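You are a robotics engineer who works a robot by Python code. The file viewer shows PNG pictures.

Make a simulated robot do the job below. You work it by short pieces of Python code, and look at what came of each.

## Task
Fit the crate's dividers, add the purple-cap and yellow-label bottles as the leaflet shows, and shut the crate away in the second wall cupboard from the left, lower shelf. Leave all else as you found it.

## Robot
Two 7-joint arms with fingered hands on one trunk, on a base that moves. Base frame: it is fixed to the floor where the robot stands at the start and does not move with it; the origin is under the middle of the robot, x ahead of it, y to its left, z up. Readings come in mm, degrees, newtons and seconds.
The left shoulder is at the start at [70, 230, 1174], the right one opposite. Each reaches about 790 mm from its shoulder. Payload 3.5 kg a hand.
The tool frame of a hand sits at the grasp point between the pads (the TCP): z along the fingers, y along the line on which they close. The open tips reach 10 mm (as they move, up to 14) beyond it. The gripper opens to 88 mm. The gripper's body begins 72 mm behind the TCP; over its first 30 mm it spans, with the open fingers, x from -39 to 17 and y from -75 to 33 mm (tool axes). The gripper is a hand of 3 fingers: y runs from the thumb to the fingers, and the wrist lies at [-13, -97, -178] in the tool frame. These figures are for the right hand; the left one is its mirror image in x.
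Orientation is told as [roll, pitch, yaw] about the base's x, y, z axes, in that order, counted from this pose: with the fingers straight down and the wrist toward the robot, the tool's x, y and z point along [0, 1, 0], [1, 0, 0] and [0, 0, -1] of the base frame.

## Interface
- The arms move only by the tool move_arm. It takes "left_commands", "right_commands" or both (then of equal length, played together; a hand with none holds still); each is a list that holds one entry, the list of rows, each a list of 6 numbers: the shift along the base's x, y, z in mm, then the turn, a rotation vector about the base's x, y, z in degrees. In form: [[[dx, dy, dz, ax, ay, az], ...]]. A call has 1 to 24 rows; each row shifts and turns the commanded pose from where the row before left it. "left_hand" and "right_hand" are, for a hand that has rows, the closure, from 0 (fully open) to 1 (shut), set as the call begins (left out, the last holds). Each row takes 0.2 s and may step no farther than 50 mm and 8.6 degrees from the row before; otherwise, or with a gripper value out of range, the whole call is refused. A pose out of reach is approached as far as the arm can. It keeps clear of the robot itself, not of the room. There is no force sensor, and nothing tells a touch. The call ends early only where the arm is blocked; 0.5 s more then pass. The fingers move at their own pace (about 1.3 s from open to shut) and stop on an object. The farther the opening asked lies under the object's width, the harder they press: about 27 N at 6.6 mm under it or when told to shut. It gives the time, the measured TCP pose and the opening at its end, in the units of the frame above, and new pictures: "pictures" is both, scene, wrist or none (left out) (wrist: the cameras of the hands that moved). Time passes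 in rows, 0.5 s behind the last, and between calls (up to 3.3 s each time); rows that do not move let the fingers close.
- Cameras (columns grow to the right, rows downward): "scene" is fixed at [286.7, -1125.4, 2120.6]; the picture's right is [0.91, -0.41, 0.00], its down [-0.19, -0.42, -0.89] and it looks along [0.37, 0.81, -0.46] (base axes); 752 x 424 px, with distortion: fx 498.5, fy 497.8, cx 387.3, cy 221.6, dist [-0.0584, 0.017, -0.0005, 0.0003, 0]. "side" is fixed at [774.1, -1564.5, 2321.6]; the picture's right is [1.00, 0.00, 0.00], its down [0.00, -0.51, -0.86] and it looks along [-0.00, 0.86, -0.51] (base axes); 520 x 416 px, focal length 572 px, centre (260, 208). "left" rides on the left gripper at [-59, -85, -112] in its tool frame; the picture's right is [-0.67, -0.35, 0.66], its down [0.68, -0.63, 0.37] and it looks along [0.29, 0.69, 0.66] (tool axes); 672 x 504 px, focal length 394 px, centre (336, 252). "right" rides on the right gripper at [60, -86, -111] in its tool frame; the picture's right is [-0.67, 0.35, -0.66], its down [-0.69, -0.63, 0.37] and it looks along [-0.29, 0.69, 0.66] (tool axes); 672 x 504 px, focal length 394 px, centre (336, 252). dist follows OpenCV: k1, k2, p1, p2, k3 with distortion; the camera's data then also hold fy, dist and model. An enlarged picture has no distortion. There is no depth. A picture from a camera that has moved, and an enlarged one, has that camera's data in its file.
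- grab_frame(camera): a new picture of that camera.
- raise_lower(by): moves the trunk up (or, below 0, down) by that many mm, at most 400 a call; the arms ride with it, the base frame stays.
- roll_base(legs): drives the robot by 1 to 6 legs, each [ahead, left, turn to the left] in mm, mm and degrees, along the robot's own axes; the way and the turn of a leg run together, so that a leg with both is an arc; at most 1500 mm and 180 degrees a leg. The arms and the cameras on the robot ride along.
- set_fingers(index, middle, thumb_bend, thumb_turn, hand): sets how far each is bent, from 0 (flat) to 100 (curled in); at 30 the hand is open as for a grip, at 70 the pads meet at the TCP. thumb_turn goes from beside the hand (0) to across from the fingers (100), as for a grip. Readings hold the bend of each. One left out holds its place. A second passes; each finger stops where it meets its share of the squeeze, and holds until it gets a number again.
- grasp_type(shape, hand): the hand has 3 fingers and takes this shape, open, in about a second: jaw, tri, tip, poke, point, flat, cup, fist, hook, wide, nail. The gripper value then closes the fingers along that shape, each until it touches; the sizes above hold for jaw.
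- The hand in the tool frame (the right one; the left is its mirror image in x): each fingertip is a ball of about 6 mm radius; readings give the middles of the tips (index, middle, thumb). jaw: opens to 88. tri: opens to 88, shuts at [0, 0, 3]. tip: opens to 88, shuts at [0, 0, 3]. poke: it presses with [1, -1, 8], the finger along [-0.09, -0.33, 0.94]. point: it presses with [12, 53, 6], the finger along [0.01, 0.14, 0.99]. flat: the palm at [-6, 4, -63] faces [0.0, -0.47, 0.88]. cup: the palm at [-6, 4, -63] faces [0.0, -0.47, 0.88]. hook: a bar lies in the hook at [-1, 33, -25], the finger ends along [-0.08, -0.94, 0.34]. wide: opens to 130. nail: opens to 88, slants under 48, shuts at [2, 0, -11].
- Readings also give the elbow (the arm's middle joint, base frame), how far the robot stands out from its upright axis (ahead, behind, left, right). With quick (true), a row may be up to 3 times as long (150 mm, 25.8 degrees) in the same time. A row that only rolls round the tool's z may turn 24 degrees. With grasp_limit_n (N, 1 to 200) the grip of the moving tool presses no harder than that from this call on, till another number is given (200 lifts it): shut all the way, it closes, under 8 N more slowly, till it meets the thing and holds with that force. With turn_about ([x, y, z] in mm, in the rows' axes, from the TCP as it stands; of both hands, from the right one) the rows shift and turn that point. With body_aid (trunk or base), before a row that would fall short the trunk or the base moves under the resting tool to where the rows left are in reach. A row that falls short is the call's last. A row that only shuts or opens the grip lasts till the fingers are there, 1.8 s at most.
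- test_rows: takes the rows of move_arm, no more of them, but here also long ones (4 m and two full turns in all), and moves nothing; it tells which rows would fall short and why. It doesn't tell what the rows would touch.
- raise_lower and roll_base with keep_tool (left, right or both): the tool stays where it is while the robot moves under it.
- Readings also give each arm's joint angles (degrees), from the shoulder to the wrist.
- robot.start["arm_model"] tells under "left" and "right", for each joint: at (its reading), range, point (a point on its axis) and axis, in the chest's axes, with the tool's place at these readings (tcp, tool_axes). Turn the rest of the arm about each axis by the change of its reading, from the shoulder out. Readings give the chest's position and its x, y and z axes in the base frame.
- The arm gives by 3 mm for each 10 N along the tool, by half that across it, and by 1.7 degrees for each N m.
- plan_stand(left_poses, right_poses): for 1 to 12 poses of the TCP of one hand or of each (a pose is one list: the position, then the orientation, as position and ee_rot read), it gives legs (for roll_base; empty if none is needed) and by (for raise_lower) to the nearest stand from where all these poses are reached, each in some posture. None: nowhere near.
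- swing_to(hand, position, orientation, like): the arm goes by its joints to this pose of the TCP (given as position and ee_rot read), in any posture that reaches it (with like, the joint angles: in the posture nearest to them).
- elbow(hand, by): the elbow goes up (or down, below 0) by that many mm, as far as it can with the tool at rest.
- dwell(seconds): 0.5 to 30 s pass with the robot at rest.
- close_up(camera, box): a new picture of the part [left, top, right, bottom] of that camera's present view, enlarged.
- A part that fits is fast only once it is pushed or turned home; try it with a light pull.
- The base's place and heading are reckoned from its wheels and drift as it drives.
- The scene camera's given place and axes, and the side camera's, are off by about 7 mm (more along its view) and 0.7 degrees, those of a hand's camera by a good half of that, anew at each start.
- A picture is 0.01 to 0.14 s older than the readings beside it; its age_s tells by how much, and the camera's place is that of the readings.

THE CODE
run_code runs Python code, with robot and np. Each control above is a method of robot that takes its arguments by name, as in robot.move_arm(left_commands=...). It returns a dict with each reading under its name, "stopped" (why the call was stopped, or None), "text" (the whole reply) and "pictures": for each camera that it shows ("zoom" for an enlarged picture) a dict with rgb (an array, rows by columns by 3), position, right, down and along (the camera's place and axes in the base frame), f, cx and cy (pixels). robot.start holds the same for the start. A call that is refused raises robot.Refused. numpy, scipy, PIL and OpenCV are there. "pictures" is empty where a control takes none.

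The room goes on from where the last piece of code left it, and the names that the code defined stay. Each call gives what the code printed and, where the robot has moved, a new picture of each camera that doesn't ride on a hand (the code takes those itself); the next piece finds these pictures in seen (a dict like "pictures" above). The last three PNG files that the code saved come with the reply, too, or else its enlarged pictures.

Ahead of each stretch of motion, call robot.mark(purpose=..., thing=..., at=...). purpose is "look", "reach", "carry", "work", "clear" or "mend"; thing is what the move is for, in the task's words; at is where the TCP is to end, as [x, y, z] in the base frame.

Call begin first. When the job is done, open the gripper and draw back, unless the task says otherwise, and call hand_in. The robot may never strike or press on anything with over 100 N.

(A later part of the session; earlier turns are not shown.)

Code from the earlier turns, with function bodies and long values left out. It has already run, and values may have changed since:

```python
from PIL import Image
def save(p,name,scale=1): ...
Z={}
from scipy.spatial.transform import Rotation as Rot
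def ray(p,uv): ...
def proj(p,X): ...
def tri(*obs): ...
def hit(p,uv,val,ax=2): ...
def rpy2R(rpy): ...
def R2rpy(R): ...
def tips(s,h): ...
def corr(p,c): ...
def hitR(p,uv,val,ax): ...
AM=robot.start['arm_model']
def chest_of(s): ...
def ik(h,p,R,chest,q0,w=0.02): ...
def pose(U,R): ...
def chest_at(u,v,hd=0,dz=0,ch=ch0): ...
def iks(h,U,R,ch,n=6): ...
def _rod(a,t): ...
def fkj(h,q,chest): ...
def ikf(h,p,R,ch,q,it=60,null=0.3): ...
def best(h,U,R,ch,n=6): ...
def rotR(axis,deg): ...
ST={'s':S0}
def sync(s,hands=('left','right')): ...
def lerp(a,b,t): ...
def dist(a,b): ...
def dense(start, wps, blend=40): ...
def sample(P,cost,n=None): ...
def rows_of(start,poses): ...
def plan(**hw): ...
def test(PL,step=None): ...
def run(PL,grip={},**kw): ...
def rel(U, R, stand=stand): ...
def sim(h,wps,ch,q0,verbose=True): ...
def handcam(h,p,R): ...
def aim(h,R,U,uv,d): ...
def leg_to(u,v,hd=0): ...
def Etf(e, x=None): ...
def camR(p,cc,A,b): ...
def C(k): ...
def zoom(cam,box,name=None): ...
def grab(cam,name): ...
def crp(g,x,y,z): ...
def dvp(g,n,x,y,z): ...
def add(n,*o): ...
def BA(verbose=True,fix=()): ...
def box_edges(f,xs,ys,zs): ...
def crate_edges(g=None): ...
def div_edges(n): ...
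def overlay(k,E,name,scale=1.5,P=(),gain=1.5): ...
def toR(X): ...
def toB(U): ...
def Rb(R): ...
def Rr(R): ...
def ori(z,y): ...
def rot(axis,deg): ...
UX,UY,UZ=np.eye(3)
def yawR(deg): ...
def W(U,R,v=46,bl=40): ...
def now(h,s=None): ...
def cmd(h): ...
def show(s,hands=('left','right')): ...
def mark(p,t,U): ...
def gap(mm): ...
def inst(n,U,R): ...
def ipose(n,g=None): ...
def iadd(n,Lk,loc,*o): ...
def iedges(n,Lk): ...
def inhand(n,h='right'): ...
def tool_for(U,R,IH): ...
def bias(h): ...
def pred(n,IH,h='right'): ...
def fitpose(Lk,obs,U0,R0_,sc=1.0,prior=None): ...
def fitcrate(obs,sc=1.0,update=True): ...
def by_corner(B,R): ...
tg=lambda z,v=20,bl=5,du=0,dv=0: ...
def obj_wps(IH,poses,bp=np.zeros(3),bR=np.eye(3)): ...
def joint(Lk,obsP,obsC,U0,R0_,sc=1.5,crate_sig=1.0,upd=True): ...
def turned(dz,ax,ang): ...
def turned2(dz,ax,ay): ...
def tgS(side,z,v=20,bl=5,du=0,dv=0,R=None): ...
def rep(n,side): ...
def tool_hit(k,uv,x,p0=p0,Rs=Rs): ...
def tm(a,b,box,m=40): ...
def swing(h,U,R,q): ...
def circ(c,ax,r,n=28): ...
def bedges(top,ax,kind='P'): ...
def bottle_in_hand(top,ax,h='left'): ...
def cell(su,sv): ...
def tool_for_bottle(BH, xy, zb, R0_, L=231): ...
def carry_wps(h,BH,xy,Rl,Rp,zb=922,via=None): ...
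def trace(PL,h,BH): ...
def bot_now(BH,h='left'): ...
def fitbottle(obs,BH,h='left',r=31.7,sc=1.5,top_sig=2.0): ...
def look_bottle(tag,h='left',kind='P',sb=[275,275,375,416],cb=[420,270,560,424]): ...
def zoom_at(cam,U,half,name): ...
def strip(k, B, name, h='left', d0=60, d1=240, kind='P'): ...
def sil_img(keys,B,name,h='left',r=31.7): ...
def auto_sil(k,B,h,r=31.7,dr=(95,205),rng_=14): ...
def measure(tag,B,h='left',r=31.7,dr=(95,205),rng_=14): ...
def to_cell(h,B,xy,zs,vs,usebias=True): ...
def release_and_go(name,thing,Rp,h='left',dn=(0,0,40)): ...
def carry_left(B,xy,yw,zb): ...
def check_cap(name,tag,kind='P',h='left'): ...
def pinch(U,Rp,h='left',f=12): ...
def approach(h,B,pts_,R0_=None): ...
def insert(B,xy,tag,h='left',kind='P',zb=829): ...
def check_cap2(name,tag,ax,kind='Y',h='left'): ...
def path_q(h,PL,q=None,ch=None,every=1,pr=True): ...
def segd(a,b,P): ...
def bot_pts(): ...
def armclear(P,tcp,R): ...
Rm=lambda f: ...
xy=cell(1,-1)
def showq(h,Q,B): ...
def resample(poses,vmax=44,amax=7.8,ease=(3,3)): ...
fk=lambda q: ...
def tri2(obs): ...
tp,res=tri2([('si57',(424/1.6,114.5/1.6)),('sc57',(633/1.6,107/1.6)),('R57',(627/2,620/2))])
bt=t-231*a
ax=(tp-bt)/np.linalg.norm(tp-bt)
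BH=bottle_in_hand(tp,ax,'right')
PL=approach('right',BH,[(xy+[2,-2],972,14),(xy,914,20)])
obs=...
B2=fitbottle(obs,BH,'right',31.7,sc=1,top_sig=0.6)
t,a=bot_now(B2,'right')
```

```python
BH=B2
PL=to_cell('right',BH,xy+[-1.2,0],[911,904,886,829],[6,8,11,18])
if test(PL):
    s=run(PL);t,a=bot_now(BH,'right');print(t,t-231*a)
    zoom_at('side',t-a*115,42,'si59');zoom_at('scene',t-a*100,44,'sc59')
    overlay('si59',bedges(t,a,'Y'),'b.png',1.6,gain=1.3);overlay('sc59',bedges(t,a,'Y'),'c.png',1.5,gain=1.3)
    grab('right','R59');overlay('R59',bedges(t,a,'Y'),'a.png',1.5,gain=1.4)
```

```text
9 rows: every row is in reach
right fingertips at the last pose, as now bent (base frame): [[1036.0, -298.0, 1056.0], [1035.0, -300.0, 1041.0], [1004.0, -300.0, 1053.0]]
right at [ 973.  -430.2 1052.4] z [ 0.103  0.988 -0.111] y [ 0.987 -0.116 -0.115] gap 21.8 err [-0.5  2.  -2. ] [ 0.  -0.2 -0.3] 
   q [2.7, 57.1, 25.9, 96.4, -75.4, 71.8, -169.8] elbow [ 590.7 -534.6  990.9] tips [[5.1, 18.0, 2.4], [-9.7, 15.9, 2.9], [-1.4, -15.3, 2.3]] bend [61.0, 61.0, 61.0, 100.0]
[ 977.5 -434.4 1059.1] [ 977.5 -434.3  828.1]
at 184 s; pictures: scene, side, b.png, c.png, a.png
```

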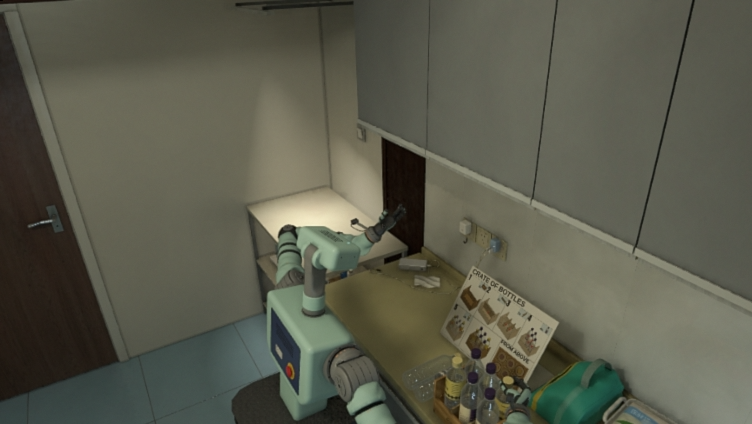

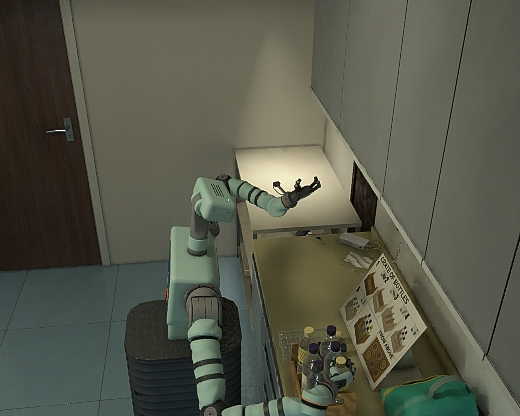

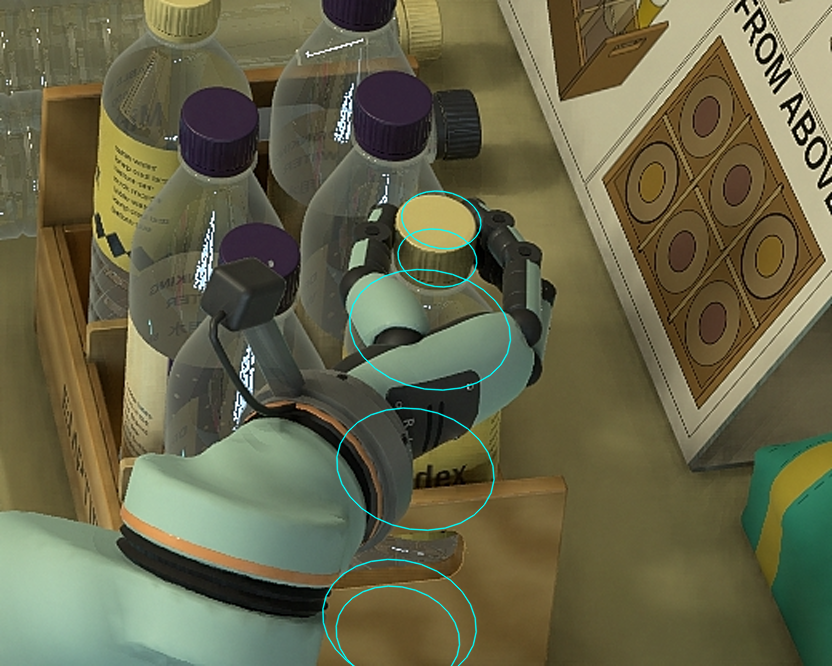

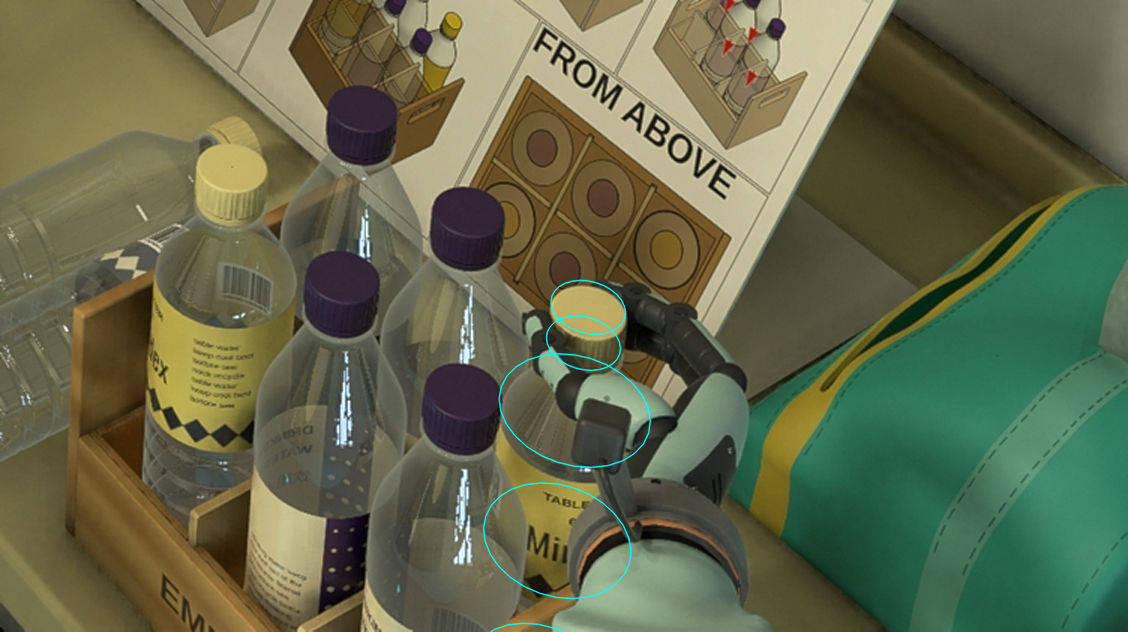

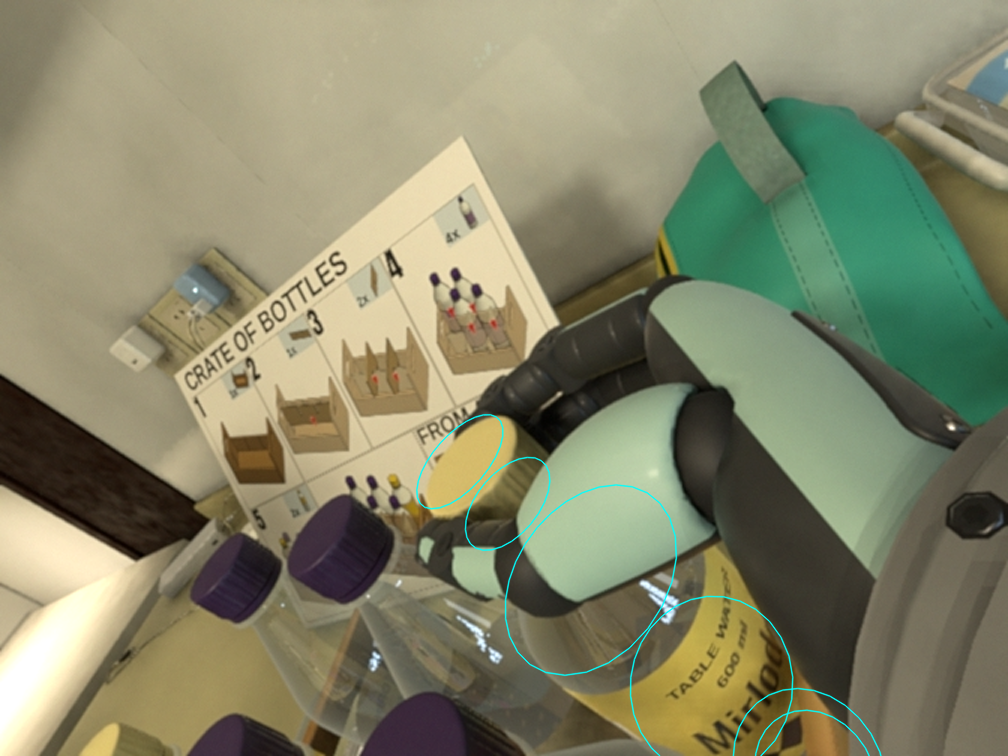

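```python
s=ST['s'];ch=chest_of(s)
for h in('left','right'):
    a,b,P,A,J=fkj(h,np.array(s[h+'_joint angles']),ch)
    print(h,[toR(p).round() for p in P]);print(' a7 in tool',b.T@A[6],'wrist in tool',b.T@(P[5]-a),b.T@(P[6]-a),'L',np.linalg.norm(P[3]-P[1]),np.linalg.norm(P[5]-P[3]))
print(robot.start['text'][:1500])
zoom('scene',[255,205,405,335],'scH');zoom('side',[150,165,275,265],'siH')
Image.fromarray(Z['scH']['rgb']).resize((Z['scH']['rgb'].shape[1]*3//2,Z['scH']['rgb'].shape[0]*3//2),Image.BICUBIC).save('a.png')
Image.fromarray(Z['siH']['rgb']).resize((Z['siH']['rgb'].shape[1]*2,Z['siH']['rgb'].shape[0]*2),Image.BICUBIC).save('b.png')
print(Z['scH']['rgb'].shape,Z['siH']['rgb'].shape)
```

```text
left [array([ 571.,  139., 1145.]), array([ 589.,  203., 1152.]), array([ 612.,  290., 1164.]), array([ 692.,  485., 1193.]), array([ 770.,  428., 1196.]), array([ 886.,  273., 1194.]), array([ 919.,  250., 1231.])]
 a7 in tool [ 0.  -0.6 -0.8] wrist in tool [  12.8  -96.9 -177.8] [  12.7  -63.8 -133.8] L 302.45959439426076 287.36706594650707
right [array([ 570., -207., 1145.]), array([ 571., -275., 1145.]), array([ 568., -350., 1096.]), array([ 587., -534.,  989.]), array([ 674., -570., 1006.]), array([ 855., -596., 1072.]), array([ 892., -556., 1063.])]
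 a7 in tool [0.  0.6 0.8] wrist in tool [ -12.7  -96.9 -177.9] [ -12.6  -63.7 -133.9] L 302.49190730091965 287.2716605725146
t: 0.0
left_position: [516.3, 261.3, 1419.8]
left_ee_rot: [0.0, 0.1, 0.1]
left_finger_gap: 87.7
left_shape: jaw
left_bend: [30.0, 30.0, 30.0, 97.0]
left_fingertips: [[-4.9, 49.5, 2.1], [8.6, 50.2, 3.1], [-0.3, -49.6, 1.4]]
left_joint angles: [135.3, 60.5, -63.7, 53.6, 138.4, -137.8, 76.1]
left_elbow: [256.9, 359.1, 1372.1]
right_position: [437.9, -161.3, 1418.2]
right_ee_rot: [0.2, 0.0, 0.0]
right_finger_gap: 87.5
right_shape: jaw
right_bend: [30.0, 30.0, 30.0, 97.0]
right_fingertips: [[4.8, 49.0, 2.0], [-8.4, 49.6, 2.7], [0.2, -50.0, 0.8]]
right_joint angles: [148.4, 62.2, -78.4, 74.5, 152.5, -132.6, 95.5]
right_elbow: [219.9, -351.7, 1405.6]
trunk travel left (down, up): [-225.0, 230.0]
robot x, y, heading: [-2.8, 0.3, 0.3]
stands out: [580.0, 250.0, 425.0, 420.0]
chest position: [14.8, -0.9, 1147.5]
chest axes: [[0.9898, 0.0, -0.1427], [0.0, 1.0, -0.0002], [0.1427, 0.0002, 0.9898]]
(421, 752, 3) (416, 520, 3)
at 184 s; pictures: a.png, b.png
```

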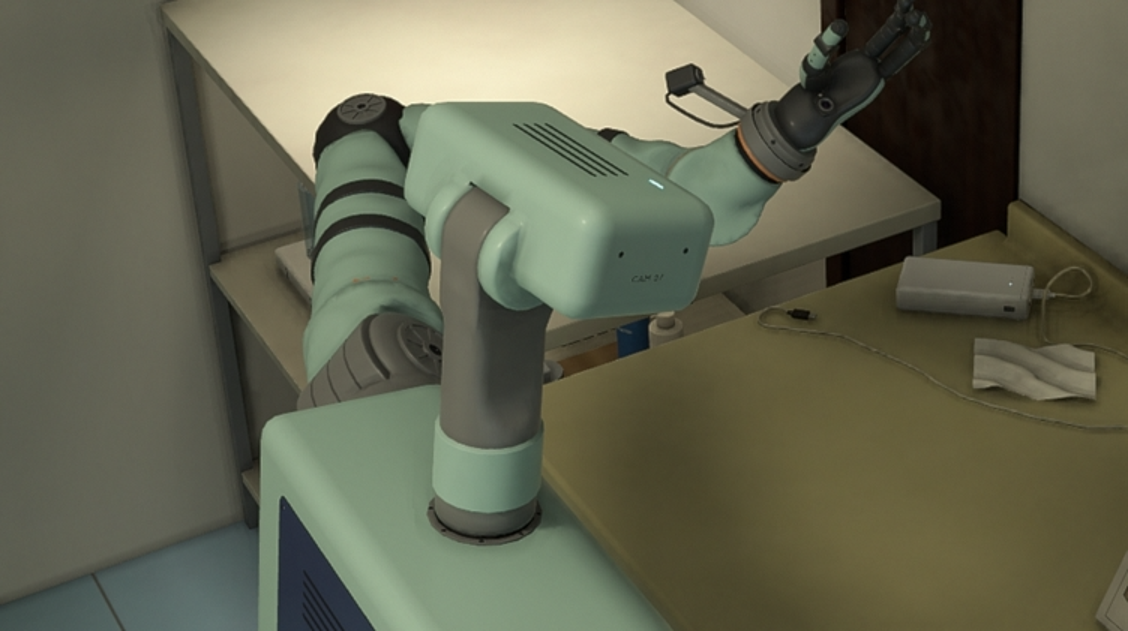

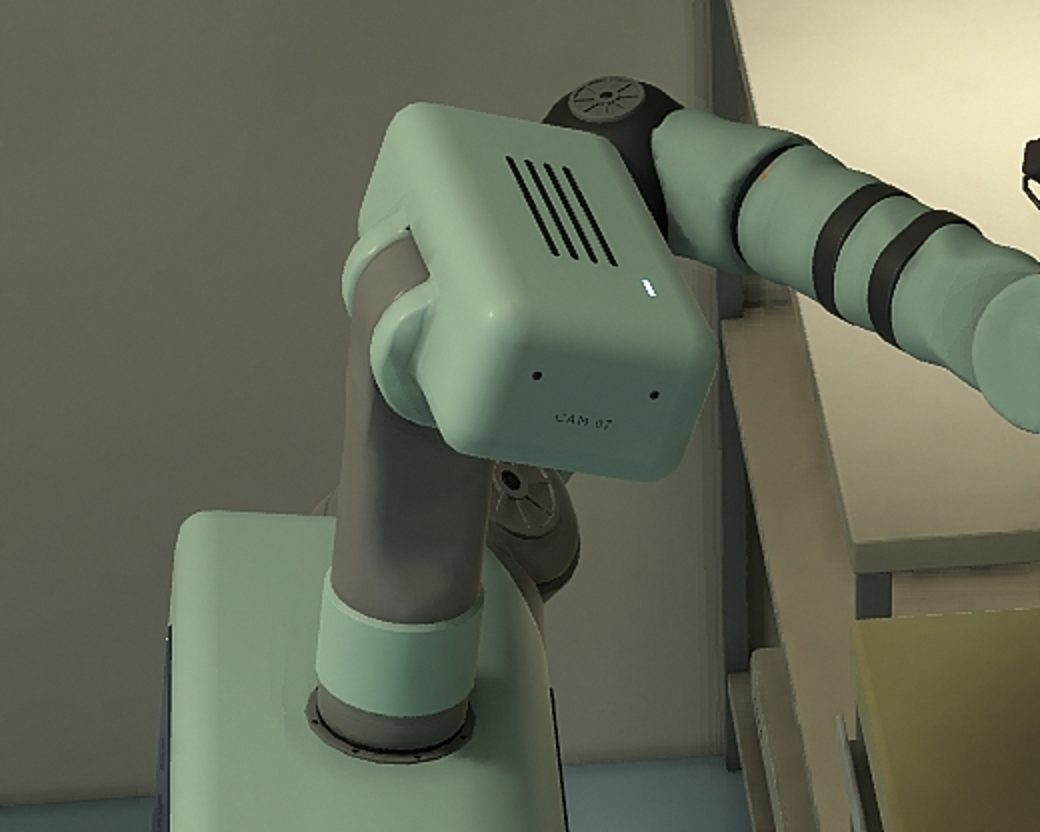

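```python
for nm,a,b in [('led',(656,184),(649,288)),('screw1',(621,254),(537,376)),('screw2',(685,250),(654,395)),('rear-right top',(585,205),(500,305)),('rear-left top',(430,106),(412,106)),('front-left top',(548,106),(605,135)),('front-right',(711,215),(714,345)),('lower front right',(690,300),(675,468)),('neckbase',(484,530),(392,748))]:
    print(nm,tri2([('scH',np.array(a)/1.5),('siH',np.array(b)/2)]))
# strip profile from the left camera at the seam between door 1 and door 2
cL=C('L54a');sc=1344/Z['L54a']['rgb'].shape[1];print(cL['position'],sc)
pts={'carcass bottom front (seam)':(343,429),'d2 back plate bottom':(360,470),'d2 channel roof at plate':(624,450),'d2 lip bottom front':(640,585),'d2 lip top front':(766,575),'d1 lip bottom front':(675,562),'d1 lip top front':(798,548),'d1 plate bottom':(388,444),'d1 roof':(650,427)}
for k,p in pts.items(): print(k,hit(cL,np.array(p)/sc,116.6+(-1.5 if k.startswith('d2') else 1.5 if k.startswith('d1') else 0),1))
zoom_at('scene',[1066,116.6,1560],14,'scS');zoom_at('side',[1066,116.6,1560],14,'siS')
overlay('scS',[],'a.png',1.3,gain=1.5);overlay('siS',[],'b.png',1.6,gain=1.5)
```

```text
led (array([ 672.1,  -74.8, 1434.8]), [0.3, 0.3])
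screw1 (array([ 626.4, -118.6, 1425.2]), [0.6, 0.6])
screw2 (array([ 670.5, -110.2, 1408.8]), [0.6, 0.6])
rear-right top (array([ 614.7, -101.7, 1449.5]), [2.8, 2.8])
rear-left top (array([ 588.2,   50.6, 1454.2]), [0.5, 0.5])
front-left top (array([ 664.8,   53.1, 1432.8]), [1.4, 1.4])
front-right (array([ 694.3,  -98.2, 1420.1]), [1.1, 1.1])
lower front right (array([ 678.5,  -97.5, 1366.9]), [0.5, 0.5])
neckbase (array([ 564.7,  -28.5, 1200.8]), [1.6, 1.6])
[ 900.   297.3 1288.6] 2.0
carcass bottom front (seam) [1091.5  116.6 1533.6]
d2 back plate bottom [1086.8  115.1 1533.1]
d2 channel roof at plate [1086.6  115.1 1569.5]
d2 lip bottom front [1067.1  115.1 1554.7]
d2 lip top front [1066.6  115.1 1571.9]
d1 lip bottom front [1066.9  118.1 1557.4]
d1 lip top front [1067.1  118.1 1574.8]
d1 plate bottom [1087.2  118.1 1535.5]
d1 roof [1086.7  118.1 1571.4]
at 184 s; pictures: a.png, b.png
```

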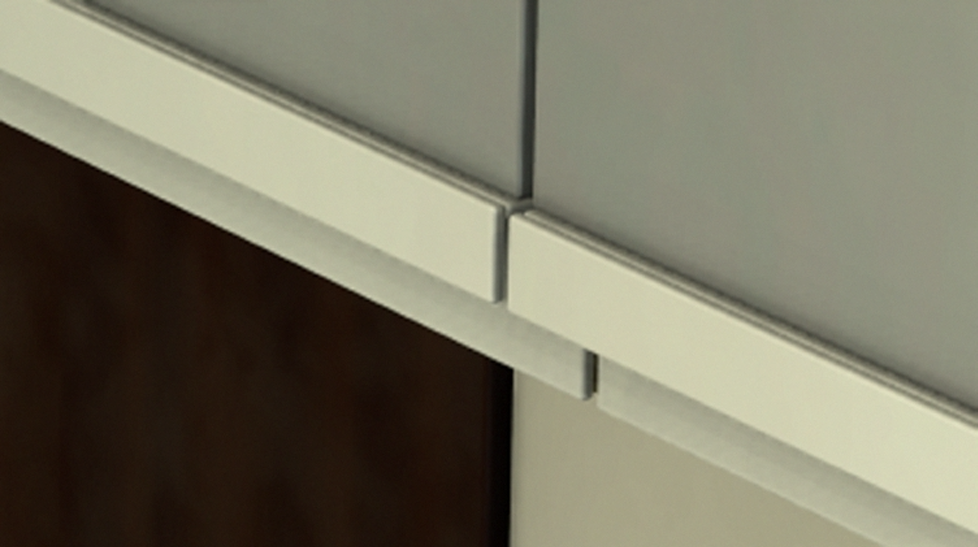

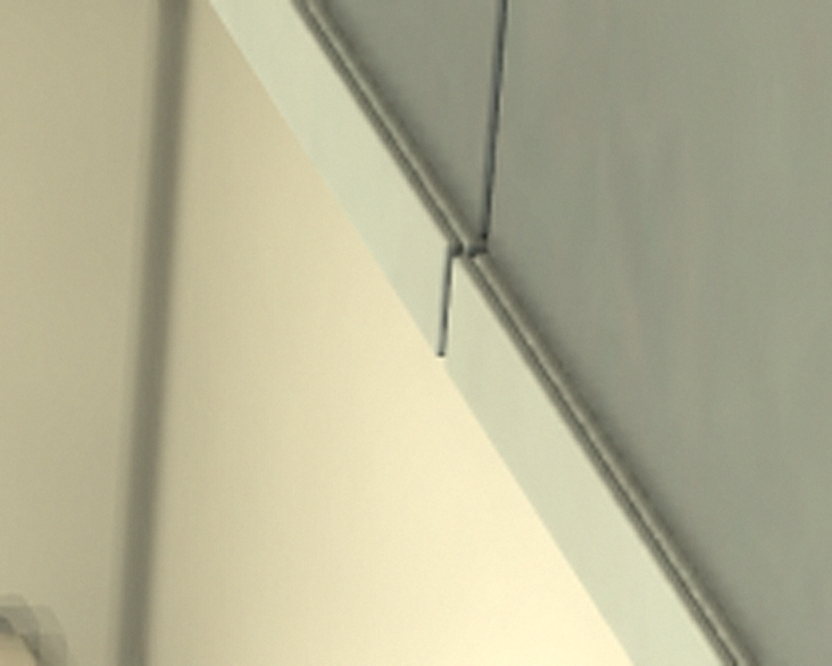

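```python
z=zoom('left',[150,130,430,340],'L60');print(z['rgb'].shape)
Image.fromarray(np.clip(z['rgb']*2.2,0,255).astype(np.uint8)).resize((1344,1008),Image.BICUBIC).save('a.png')
pL,RL=now('left')
zoom_at('side',pL+RL@[0,-10,-50],22,'siL');zoom_at('scene',pL+RL@[0,-10,-50],22,'scL')
tips=np.array(ST['s']['left_fingertips'])
overlay('siL',[],'b.png',2,P=[pL+RL@t for t in tips],gain=1.4);overlay('scL',[],'c.png',1.6,P=[pL+RL@t for t in tips],gain=1.6)
```

```text
(504, 672, 3)
at 184 s; pictures: a.png, b.png, c.png
```

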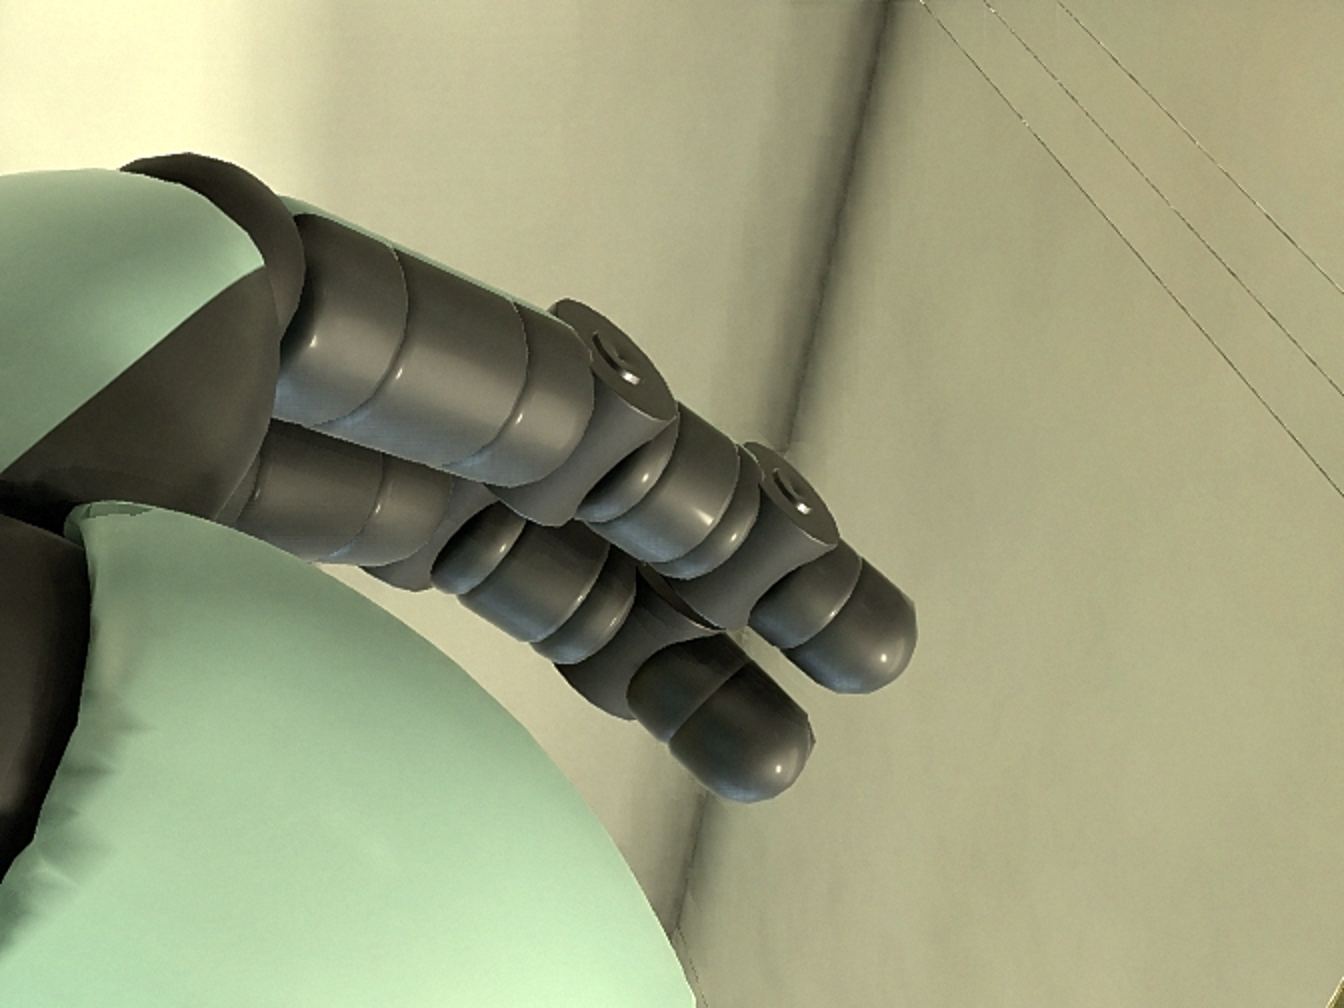

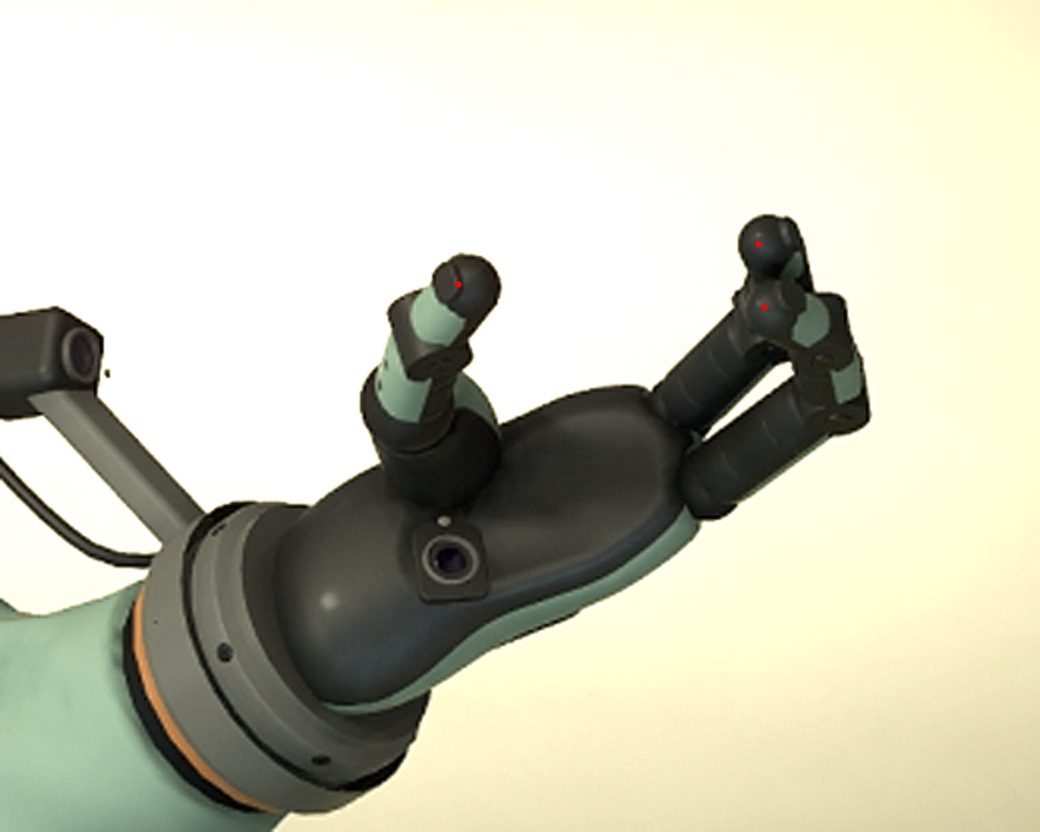

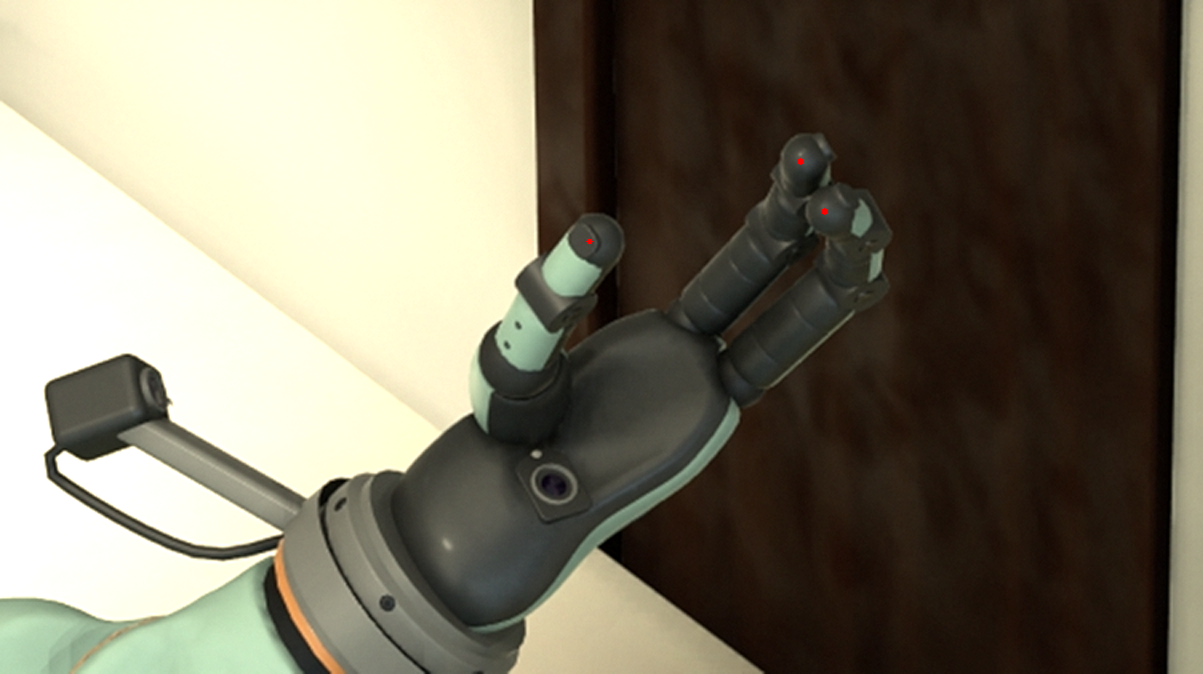

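```python
def in_tool(k,uv,h,xval):
    p,R=now(h);o,d=ray(C(k),np.array(uv,float));o=R.T@(o-p);d=R.T@d;return o+d*(xval-o[0])/d[0]
for nm,uv,x in [('tip',(861,637),-5),('DIP',(792,492),-12),('DIP',(792,492),-13),('PIP',(615,357),-12),('PIP',(615,357),-13.5),('MCP ball',(205,255),-5),('mid tip',(752,742),8.8)]:
    print(nm,in_tool('L60',np.array(uv)/2,'left',x))
for nm,a,b in [('mid PIP',(875,291),(848,418)),('mid DIP',(872,243),(828,354)),('mid MCP',(745,378),(708,490)),('palm cam',(554,485),(450,561)),('thumb IP',(570,315),(445,365)),('thumb base ball',(522,395),(440,455)),('heel',(447,545),(329,602))]:
    X,r=tri2([('scL',np.array(a)/1.6),('siL',np.array(b)/2)]);print(nm,RL.T@(X-pL),r)
X,r=tri2([('scL',np.array((833,211))/1.6),('siL',np.array((776,310))/2)]);print('mid tip',RL.T@(X-pL),r)
```

```text
tip [-5.  31.3  7.1]
DIP [-12.   36.2  -6.4]
DIP [-13.   33.6  -8.5]
PIP [-12.   42.7 -24.8]
PIP [-13.5  38.7 -27.4]
MCP ball [ -5.   37.1 -59. ]
mid tip [ 8.8 29.7  5.1]
mid PIP [ 17.1  49.8 -27.7] [0.2, 0.2]
mid DIP [15.  42.5 -6.6] [0.4, 0.4]
mid MCP [ 11.8  28.  -62.6] [0.4, 0.4]
palm cam [ 16.1 -23.1 -78.6] [0.0, 0.0]
thumb IP [  4.  -30.4 -20.6] [0.0, 0.0]
thumb base ball [ -4.8 -23.2 -70.9] [0.6, 0.6]
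heel [ 12.5 -44.7 -99.6] [0.1, 0.1]
mid tip [ 9.4 31.4  2.8] [0.0, 0.0]
at 184 s; pictures: none, as the robot has not moved
```

```python
cp0,cR0=chest_of(ST['s']);baseU=toR(np.r_[ST['s']['robot x, y, heading'][:2],0])
print(baseU,toR(cp0))
def chest_for(u,v,lift): return toB(toR(cp0)+[u-baseU[0],v-baseU[1],lift]),cR0
def Rcr(h,phi=45,pitch=0):
    sg=1 if h=='right' else -1;p=np.radians(phi)
    return rot(UY,pitch)@ori([np.cos(p),sg*np.sin(p),0],[np.sin(p),-sg*np.cos(p),0])
def cr_pose(h,c,phi=45,pitch=0,pen=10,ty=11):
    # c: centre between the slots, at the height of the fingertip in the slot
    sg=1 if h=='right' else -1;R=Rcr(h,phi,pitch);tip=np.array([-9*sg,ty,3.])
    return np.array(c,float)+[0,-sg*(119.6-pen),0]-R@tip,R
def chestclear(P,tcp,R,chh):
    cp,cR=chh;out=[]
    for a,b,r,t0 in[(P[1],P[3],50,.45),(P[3],P[5],45,0),(P[5],tcp,40,0)]:
        X=np.array([a+(b-a)*t for t in np.linspace(t0,1,7)]);L=(X-cp)@cR
        d=np.maximum(np.abs(L-[25,0,-150])-[90,140,210],0);out.append((np.linalg.norm(d,axis=1)-r).min())
    return min(out)
rng=np.random.default_rng(0)
def sols(h,U,R,chh,n=60):
    lo,hi=np.array(AM[h]['range']).T;o=[]
    for i in range(n):
        q,e,P=ikf(h,toB(U),Rb(R),chh,lo+(hi-lo)*rng.random(7),it=40,null=0)
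        if e<1:o.append((q,min((q-lo).min(),(hi-q).min()),chestclear(P,toB(U),R,chh),toR(P[3])))
    return o
for h in('right','left'):
  for nm,c,lift in[('pick',[941,-362.6,936],0),('place',[1185,-118,1675],200)]:
    chh=chest_for(490,-210,lift);U,R=cr_pose(h,c);o=[x for x in sols(h,U,R,chh,70) if x[1]>10 and x[2]>15]
    o.sort(key=lambda x:(x[0][5]>0,x[3][2]));print(h,nm)
    for q,m,cl,el in o[::max(1,len(o)//14)]: print('  ',q.round(),round(m),round(cl),el.round())
```

```text
[519.6 -39.2   0. ] [ 534.2  -33.9 1149.3]
right pick
   [-13.  18.   4. 129.  33. -21.  88.] 15 94 [ 457. -541.  870.]
   [-13.  22.   2. 129.  22. -19. 101.] 15 102 [ 457. -560.  878.]
   [-13.  23.   1. 129.  19. -19. 104.] 15 104 [ 457. -564.  879.]
   [-13.  27.  -0. 129.   9. -18. 116.] 15 111 [ 459. -579.  886.]
   [  15.   79.  -52.  131.  -41.  -66. -133.] 13 180 [ 594. -734. 1067.]
   [  29.   83.  -70.  132.  -38.  -75. -125.] 12 180 [ 624. -733. 1093.]
   [  79.   78. -131.  131.  -24. -104.  -99.] 13 161 [ 724. -696. 1162.]
   [  80.   78. -131.  131.  -23. -104.  -98.] 13 161 [ 726. -695. 1163.]
   [ -12.    9.    9.  130. -143.   28. -126.] 14 74 [ 461. -498.  858.]
   [ -13.   14.    6.  129. -149.   24. -115.] 15 84 [ 458. -520.  863.]
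   [ -7.  59. -21. 130. 115.  40.  -1.] 14 164 [ 513. -697.  979.]
   [ 23.  82. -62. 131. 101.  71.  13.] 13 180 [ 612. -734. 1083.]
   [ 32.  83. -73. 132.  99.  76.  14.] 12 180 [ 630. -733. 1098.]
   [ 52.  84. -97. 132.  96.  87.  15.] 12 175 [ 666. -725. 1125.]
   [ 53.  84. -98. 132.  96.  87.  15.] 12 175 [ 667. -724. 1126.]
   [  65.   83. -113.  131.   94.   94.   16.] 13 170 [ 691. -715. 1142.]
right place
   [109.   4.  15.  58.  11. -77. 121.] 27 30 [ 844. -342. 1427.]
   [109.   5.  13.  58.  13. -78. 122.] 28 32 [ 845. -347. 1427.]
   [108.  14.  -5.  58.  26. -78. 133.] 37 46 [ 852. -385. 1437.]
   [109.  18. -13.  58.  31. -78. 138.] 34 52 [ 853. -402. 1445.]
   [111.  26. -28.  59.  41. -75. 146.] 26 62 [ 849. -430. 1466.]
   [114.  30. -38.  59.  47. -72. 151.] 21 67 [ 843. -445. 1481.]
   [121.  37. -57.  59.  56. -66. 158.] 14 75 [ 827. -464. 1513.]
   [155.  -9. 136.  59. -68. -32.  57.] 11 18 [ 718. -254. 1559.]
   [ 109.    5.   12.   58.  149.   78. -102.] 15 32 [ 845. -348. 1428.]
   [ 131.   41.  -80.   59. -144.   56.  -44.] 20 80 [ 801. -470. 1553.]
   [ 143.   40. -106.   59. -128.   44.  -31.] 27 81 [ 770. -457. 1591.]
   [ 154.   34. -133.   59. -108.   29.  -19.] 14 77 [ 737. -422. 1621.]
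left pick
   [  43.   20.  -75.  114.  -19. -103. -157.] 15 75 [734.  85. 910.]
   [  48.   21.  -79.  114.  -13. -109. -150.] 22 78 [757.  85. 929.]
   [  69.   22.  -97.  114.   16. -133. -118.] 30 78 [ 825.   60. 1011.]
   [  76.   21. -103.  114.   27. -140. -107.] 24 75 [ 840.   45. 1038.]
   [  84.   18. -110.  114.   42. -148.  -91.] 16 68 [ 853.   20. 1074.]
   [ 108.    4. -128.  113.   75. -151.  -55.] 13 29 [ 846.  -80. 1169.]
   [ 28.  14. -62. 114.  97.  83. -43.] 30 65 [663.  69. 868.]
   [ 33.  16. -67. 114.  97.  90. -43.] 30 69 [690.  77. 881.]
   [ 41.  19. -73. 114.  97. 101. -41.] 30 74 [728.  85. 905.]
   [ 64.  22. -93. 114.  98. 127. -37.] 30 80 [811.  70. 989.]
   [  73.   21. -100.  114.   99.  137.  -35.] 27 77 [ 834.   53. 1025.]
   [  77.   20. -104.  114.  100.  141.  -34.] 23 74 [ 843.   41. 1044.]
   [  85.   18. -111.  114.  102.  148.  -30.] 16 67 [ 854.   16. 1079.]
   [  92.   14. -117.  114.  107.  153.  -25.] 11 58 [ 859.  -10. 1109.]
left place
   [100.  24.  14.  68.  37. -85. 113.] 47 74 [ 862.   47. 1410.]
   [ 99.  27.  10.  68.  40. -84. 116.] 50 78 [ 861.   59. 1411.]
   [102.  17.  26.  68.  29. -86. 105.] 40 61 [ 862.   12. 1412.]
   [102.  16.  27.  68.  28. -86. 105.] 39 61 [ 862.   10. 1412.]
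   [ 99.  41. -12.  68.  53. -76. 128.] 44 97 [ 845.  117. 1429.]
   [100.  43. -16.  68.  55. -75. 129.] 43 100 [ 841.  126. 1434.]
   [116.   1.  60.  69.   3. -82.  80.] 24 27 [ 837.  -71. 1450.]
   [103.  50. -28.  68.  60. -69. 134.] 38 108 [ 827.  149. 1453.]
   [103.  51. -31.  69.  61. -68. 135.] 37 109 [ 823.  152. 1457.]
   [140.  -2. 106.  69. -27. -64.  49.] 21 21 [ 776. -108. 1538.]
   [150.   3. 125.  69. -39. -54.  36.] 20 34 [ 749.  -98. 1576.]
   [ 122.   -2.   73.   69.  130.   78. -153.] 19 19 [ 822.  -90. 1472.]
   [ 128.   64.  -84.   69. -127.   43.  -54.] 37 120 [ 762.  177. 1542.]
   [ 150.   60. -125.   69. -109.   23.  -36.] 20 117 [ 722.  145. 1601.]
at 184 s; pictures: none, as the robot has not moved
```

```python
def swv(h,P):
    S,E,Wr=P[1],P[3],P[5];n=(Wr-S)/np.linalg.norm(Wr-S);sg=-1 if h=='right' else 1
    out=Rb(np.eye(3))@np.array([0,sg,0.]);o=out-n*(out@n);o/=np.linalg.norm(o);d=np.cross(n,o)*(-sg);e=E-S
    return np.degrees(np.arctan2(e@o,e@d))
def iksw(h,p,R,chh,psi,q,it=25):
    q=np.array(q,float)
    for k in range(it):
        a,b,P,A,J=fkj(h,q,chh);e=np.r_[p-a,3*np.degrees(Rot.from_matrix(R@b.T).as_rotvec())]
        s0=swv(h,P);es=(psi-s0+180)%360-180
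        if np.linalg.norm(e)<0.3 and abs(es)<0.3: return q,0,P
        g=np.zeros(7)
        for j in range(4):
            Pj=P.copy()
            for m in(1,3,5):
                if m>j: Pj[m]=P[m]+np.cross(A[j],P[m]-P[j])*np.pi/180
            g[j]=(swv(h,Pj)-s0+180)%360-180
        JJ=np.vstack([J,3*g]);ee=np.r_[e,3*es];dq=JJ.T@np.linalg.solve(JJ@JJ.T+0.01*np.eye(7),ee);m=np.abs(dq).max()
        q=q+dq*min(1,30/m)
    return q,np.linalg.norm(e)+abs(es),P
def wrap(q): return (q+180)%360-180
LO,HI=np.array(AM['left']['range']).T
def marg(q): q=wrap(q);return min((q-LO).min(),(HI-q).min())
def table(h,steps,seed,psis=(-10,5,20,35,50,65,80)):
    qs=np.array(seed,float)
    for nm,U,R,chh in steps:
        row=[];qs,e,P=iksw(h,toB(U),Rb(R),chh,35,qs,60)
        for psi in psis:
            q,e,P=iksw(h,toB(U),Rb(R),chh,psi,qs,40);w=wrap(q)
            row.append('      --         ' if e>1 else '%4d%5d%5d %s%-3d'%(w[4],w[5],w[6],'!' if chestclear(P,toB(U),R,chh)<10 else '|',marg(q)))
        print('%-12s'%nm,' '.join(row))
def carry_steps(h,u0,v0,l0=0,l1=200,pitch=(0,0)):
    pts=[([941,-362.6,936],l0),([941,-350,1060],l0),([945,-280,1200],l0+(l1-l0)*.25),([950,-200,1350],l0+(l1-l0)*.5),([955,-140,1500],l0+(l1-l0)*.75),([970,-118,1690],l1),([1185,-118,1680],l1)]
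    o=[]
    for i,(c,l) in enumerate(pts):
        U,R=cr_pose(h,c,pitch=pitch[0]+(pitch[1]-pitch[0])*min(1,i/5));o.append((str(c[2]),U,R,chest_for(u0,v0,l)))
    return o
for h,seeds in(('right',([-10,45,-10,130,-30,-30,160],[-7,59,-21,130,115,40,0])),('left',([30,14,-64,114,-40,-85,170],[30,14,-64,114,97,85,-43]))):
    for sd in seeds:
        print(h,sd);table(h,carry_steps(h,470,-250),sd)
```

```text
right [-10, 45, -10, 130, -30, -30, 160]
936            51  -35   58 |15    31  -26   81 |15     2  -23  118 |15   -23  -28  154 |15   -34  -38 -179 |-7   -37  -50 -161 |10   -35  -64 -145 |14 
1060           39  -67   89 |0     31  -62  104 |0     22  -58  121 |0     13  -57  140 |0      5  -59  160 |0      0  -63  179 |-7    -3  -70 -162 |-1 
1200           24  -92  108 |-4    24  -94  124 |-4    25  -95  139 |-4    26  -96  154 |-4    27  -97  170 |-5    28  -98 -174 |-5    28  -99 -159 |-6 
1350           17 -116  129 |4     27 -123  146 |4     37 -128  164 |4     46 -130 -179 |-7    53 -129 -165 |3     57 -125 -154 |3     59 -119 -143 |2  
1500           23 -130  145 |12    38 -137  163 |8     52 -141 -179 |-7    62 -139 -166 |5     68 -133 -156 |15    71 -124 -150 |19    72 -114 -144 |19 
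1690           29 -128  148 |19    44 -131  162 |9     56 -131  173 |-1    65 -126 -178 |-6    72 -118 -172 |0     76 -108 -168 |3     79  -96 -166 |5  
1680            0  -65  120 |24    11  -66  127 |29    21  -66  134 |34    31  -65  140 |31    41  -63  145 |26    51  -60  150 |21    60  -56  154 |17 
right [-7, 59, -21, 130, 115, 40, 0]
936          -146   35 -139 |15  -161   26 -111 |2    170   23  -73 |-6   142   28  -39 |15   125   38  -19 |15   115   50   -7 |14   109   64    0 |14 
1060         -177   67 -127 |-13  178   62 -108 |-14  171   58  -89 |-7   163   57  -70 |0    153   59  -51 |0    145   63  -35 |-1   137   70  -20 |-1 
1200          148   92 -126 |-4   147   94 -112 |-4   147   95  -98 |-4   147   96  -83 |-5   147   97  -69 |-5   147   98  -54 |-5   147   99  -40 |-6 
1350          119  116 -128 |4    121  123 -119 |4    125  128 -107 |4    131  130  -94 |4    139  129  -79 |3    149  125  -62 |3    158  119  -44 |2  
1500          109  130 -128 |12   114  137 -120 |21   122  141 -109 |21   135  139  -94 |20   149  133  -76 |14   164  124  -57 |0    177  114  -40 |-13
1690          117  128 -123 |19   127  132 -114 |30   141  131 -102 |22   156  126  -87 |7    172  118  -72 |-8  -172  108  -58 |-8  -158   96  -44 |5  
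1680          144   65  -94 |19   154   66  -88 |9    165   66  -82 |-1   176   65  -75 |-12 -172   63  -68 |-8  -161   60  -61 |2   -149   56  -54 |14 
left [30, 14, -64, 114, -40, -85, 170]
936           -29  -17   97 !-1   -46  -27  128 !8    -48  -40  146 !19   -45  -53  160 |11   -39  -67  173 |-1   -31  -80 -174 |-2   -22  -93 -160 |11 
1060          -20  -51  103 !0    -22  -61  121 !10   -20  -72  138 |12   -16  -83  153 |11    -9  -94  169 |2     -1 -105 -174 |-2     8 -116 -157 |10 
1200            4  -86  111 !0      6  -93  127 |0     11  -99  144 |0     16 -106  161 |0     22 -111  177 |-5    28 -116 -165 |-1    34 -119 -149 |-1 
1350           40 -125  127 |-1    46 -125  142 |-1    51 -122  155 |-1    54 -118  167 |-1    55 -112  178 |-6    55 -104 -171 |-1    53  -97 -161 |-2 
1500           68 -150  143 |9     74 -144  152 |10    76 -133  159 |10    76 -122  164 |7     75 -109  168 |3     74  -96  172 |0     71  -83  177 |-5 
1690           64 -147  139 |16    73 -142  148 |21    79 -133  153 |18    82 -121  156 |15    84 -108  158 |13    86  -95  159 |12    87  -81  160 |11 
1680           30  -80   98 |44    39  -78  105 |51    47  -74  112 |56    55  -69  117 |54    62  -63  122 |49    69  -56  126 |45    76  -48  130 |41 
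left [30, 14, -64, 114, 97, 85, -43]
936           141   17  -91 !-1   119   27  -65 !8    110   40  -54 !19   106   53  -48 |27   103   67  -43 |27   102   80  -40 |26   101   93  -37 |26 
1060          132   51 -103 !0    124   61  -91 !10   119   72  -81 |12   115   83  -74 |11   113   94  -67 |11   111  105  -61 |10   110  116  -55 |10 
1200          133   86 -119 !0    131   93 -108 |0    129   99  -97 |0    129  106  -86 |0    129  111  -75 |0    131  116  -63 |-1   133  119  -50 |-1 
1350          132  125 -140 |-1   138  125 -125 |-1   146  122 -109 |-1   154  118  -92 |-1   162  112  -75 |-1   169  104  -57 |-5   174   97  -40 |-10
1500          123  150 -161 |9    139  144 -141 |10   156  133 -119 |7    172  121 -100 |-8  -174  109  -82 |-10 -164   96  -65 |0   -156   83  -50 |7  
1690          124  147 -160 |11   141  142 -143 |21   160  133 -124 |3    178  121 -107 |-14 -165  108  -91 |-1  -151   95  -78 |12  -139   81  -66 |24 
1680          164   80 -127 |0    174   78 -118 |-10 -174   74 -109 |-10 -162   69 -100 |1   -151   63  -91 |12  -140   56  -83 |23  -129   48  -75 |34
at 184 s; pictures: none, as the robot has not moved
```

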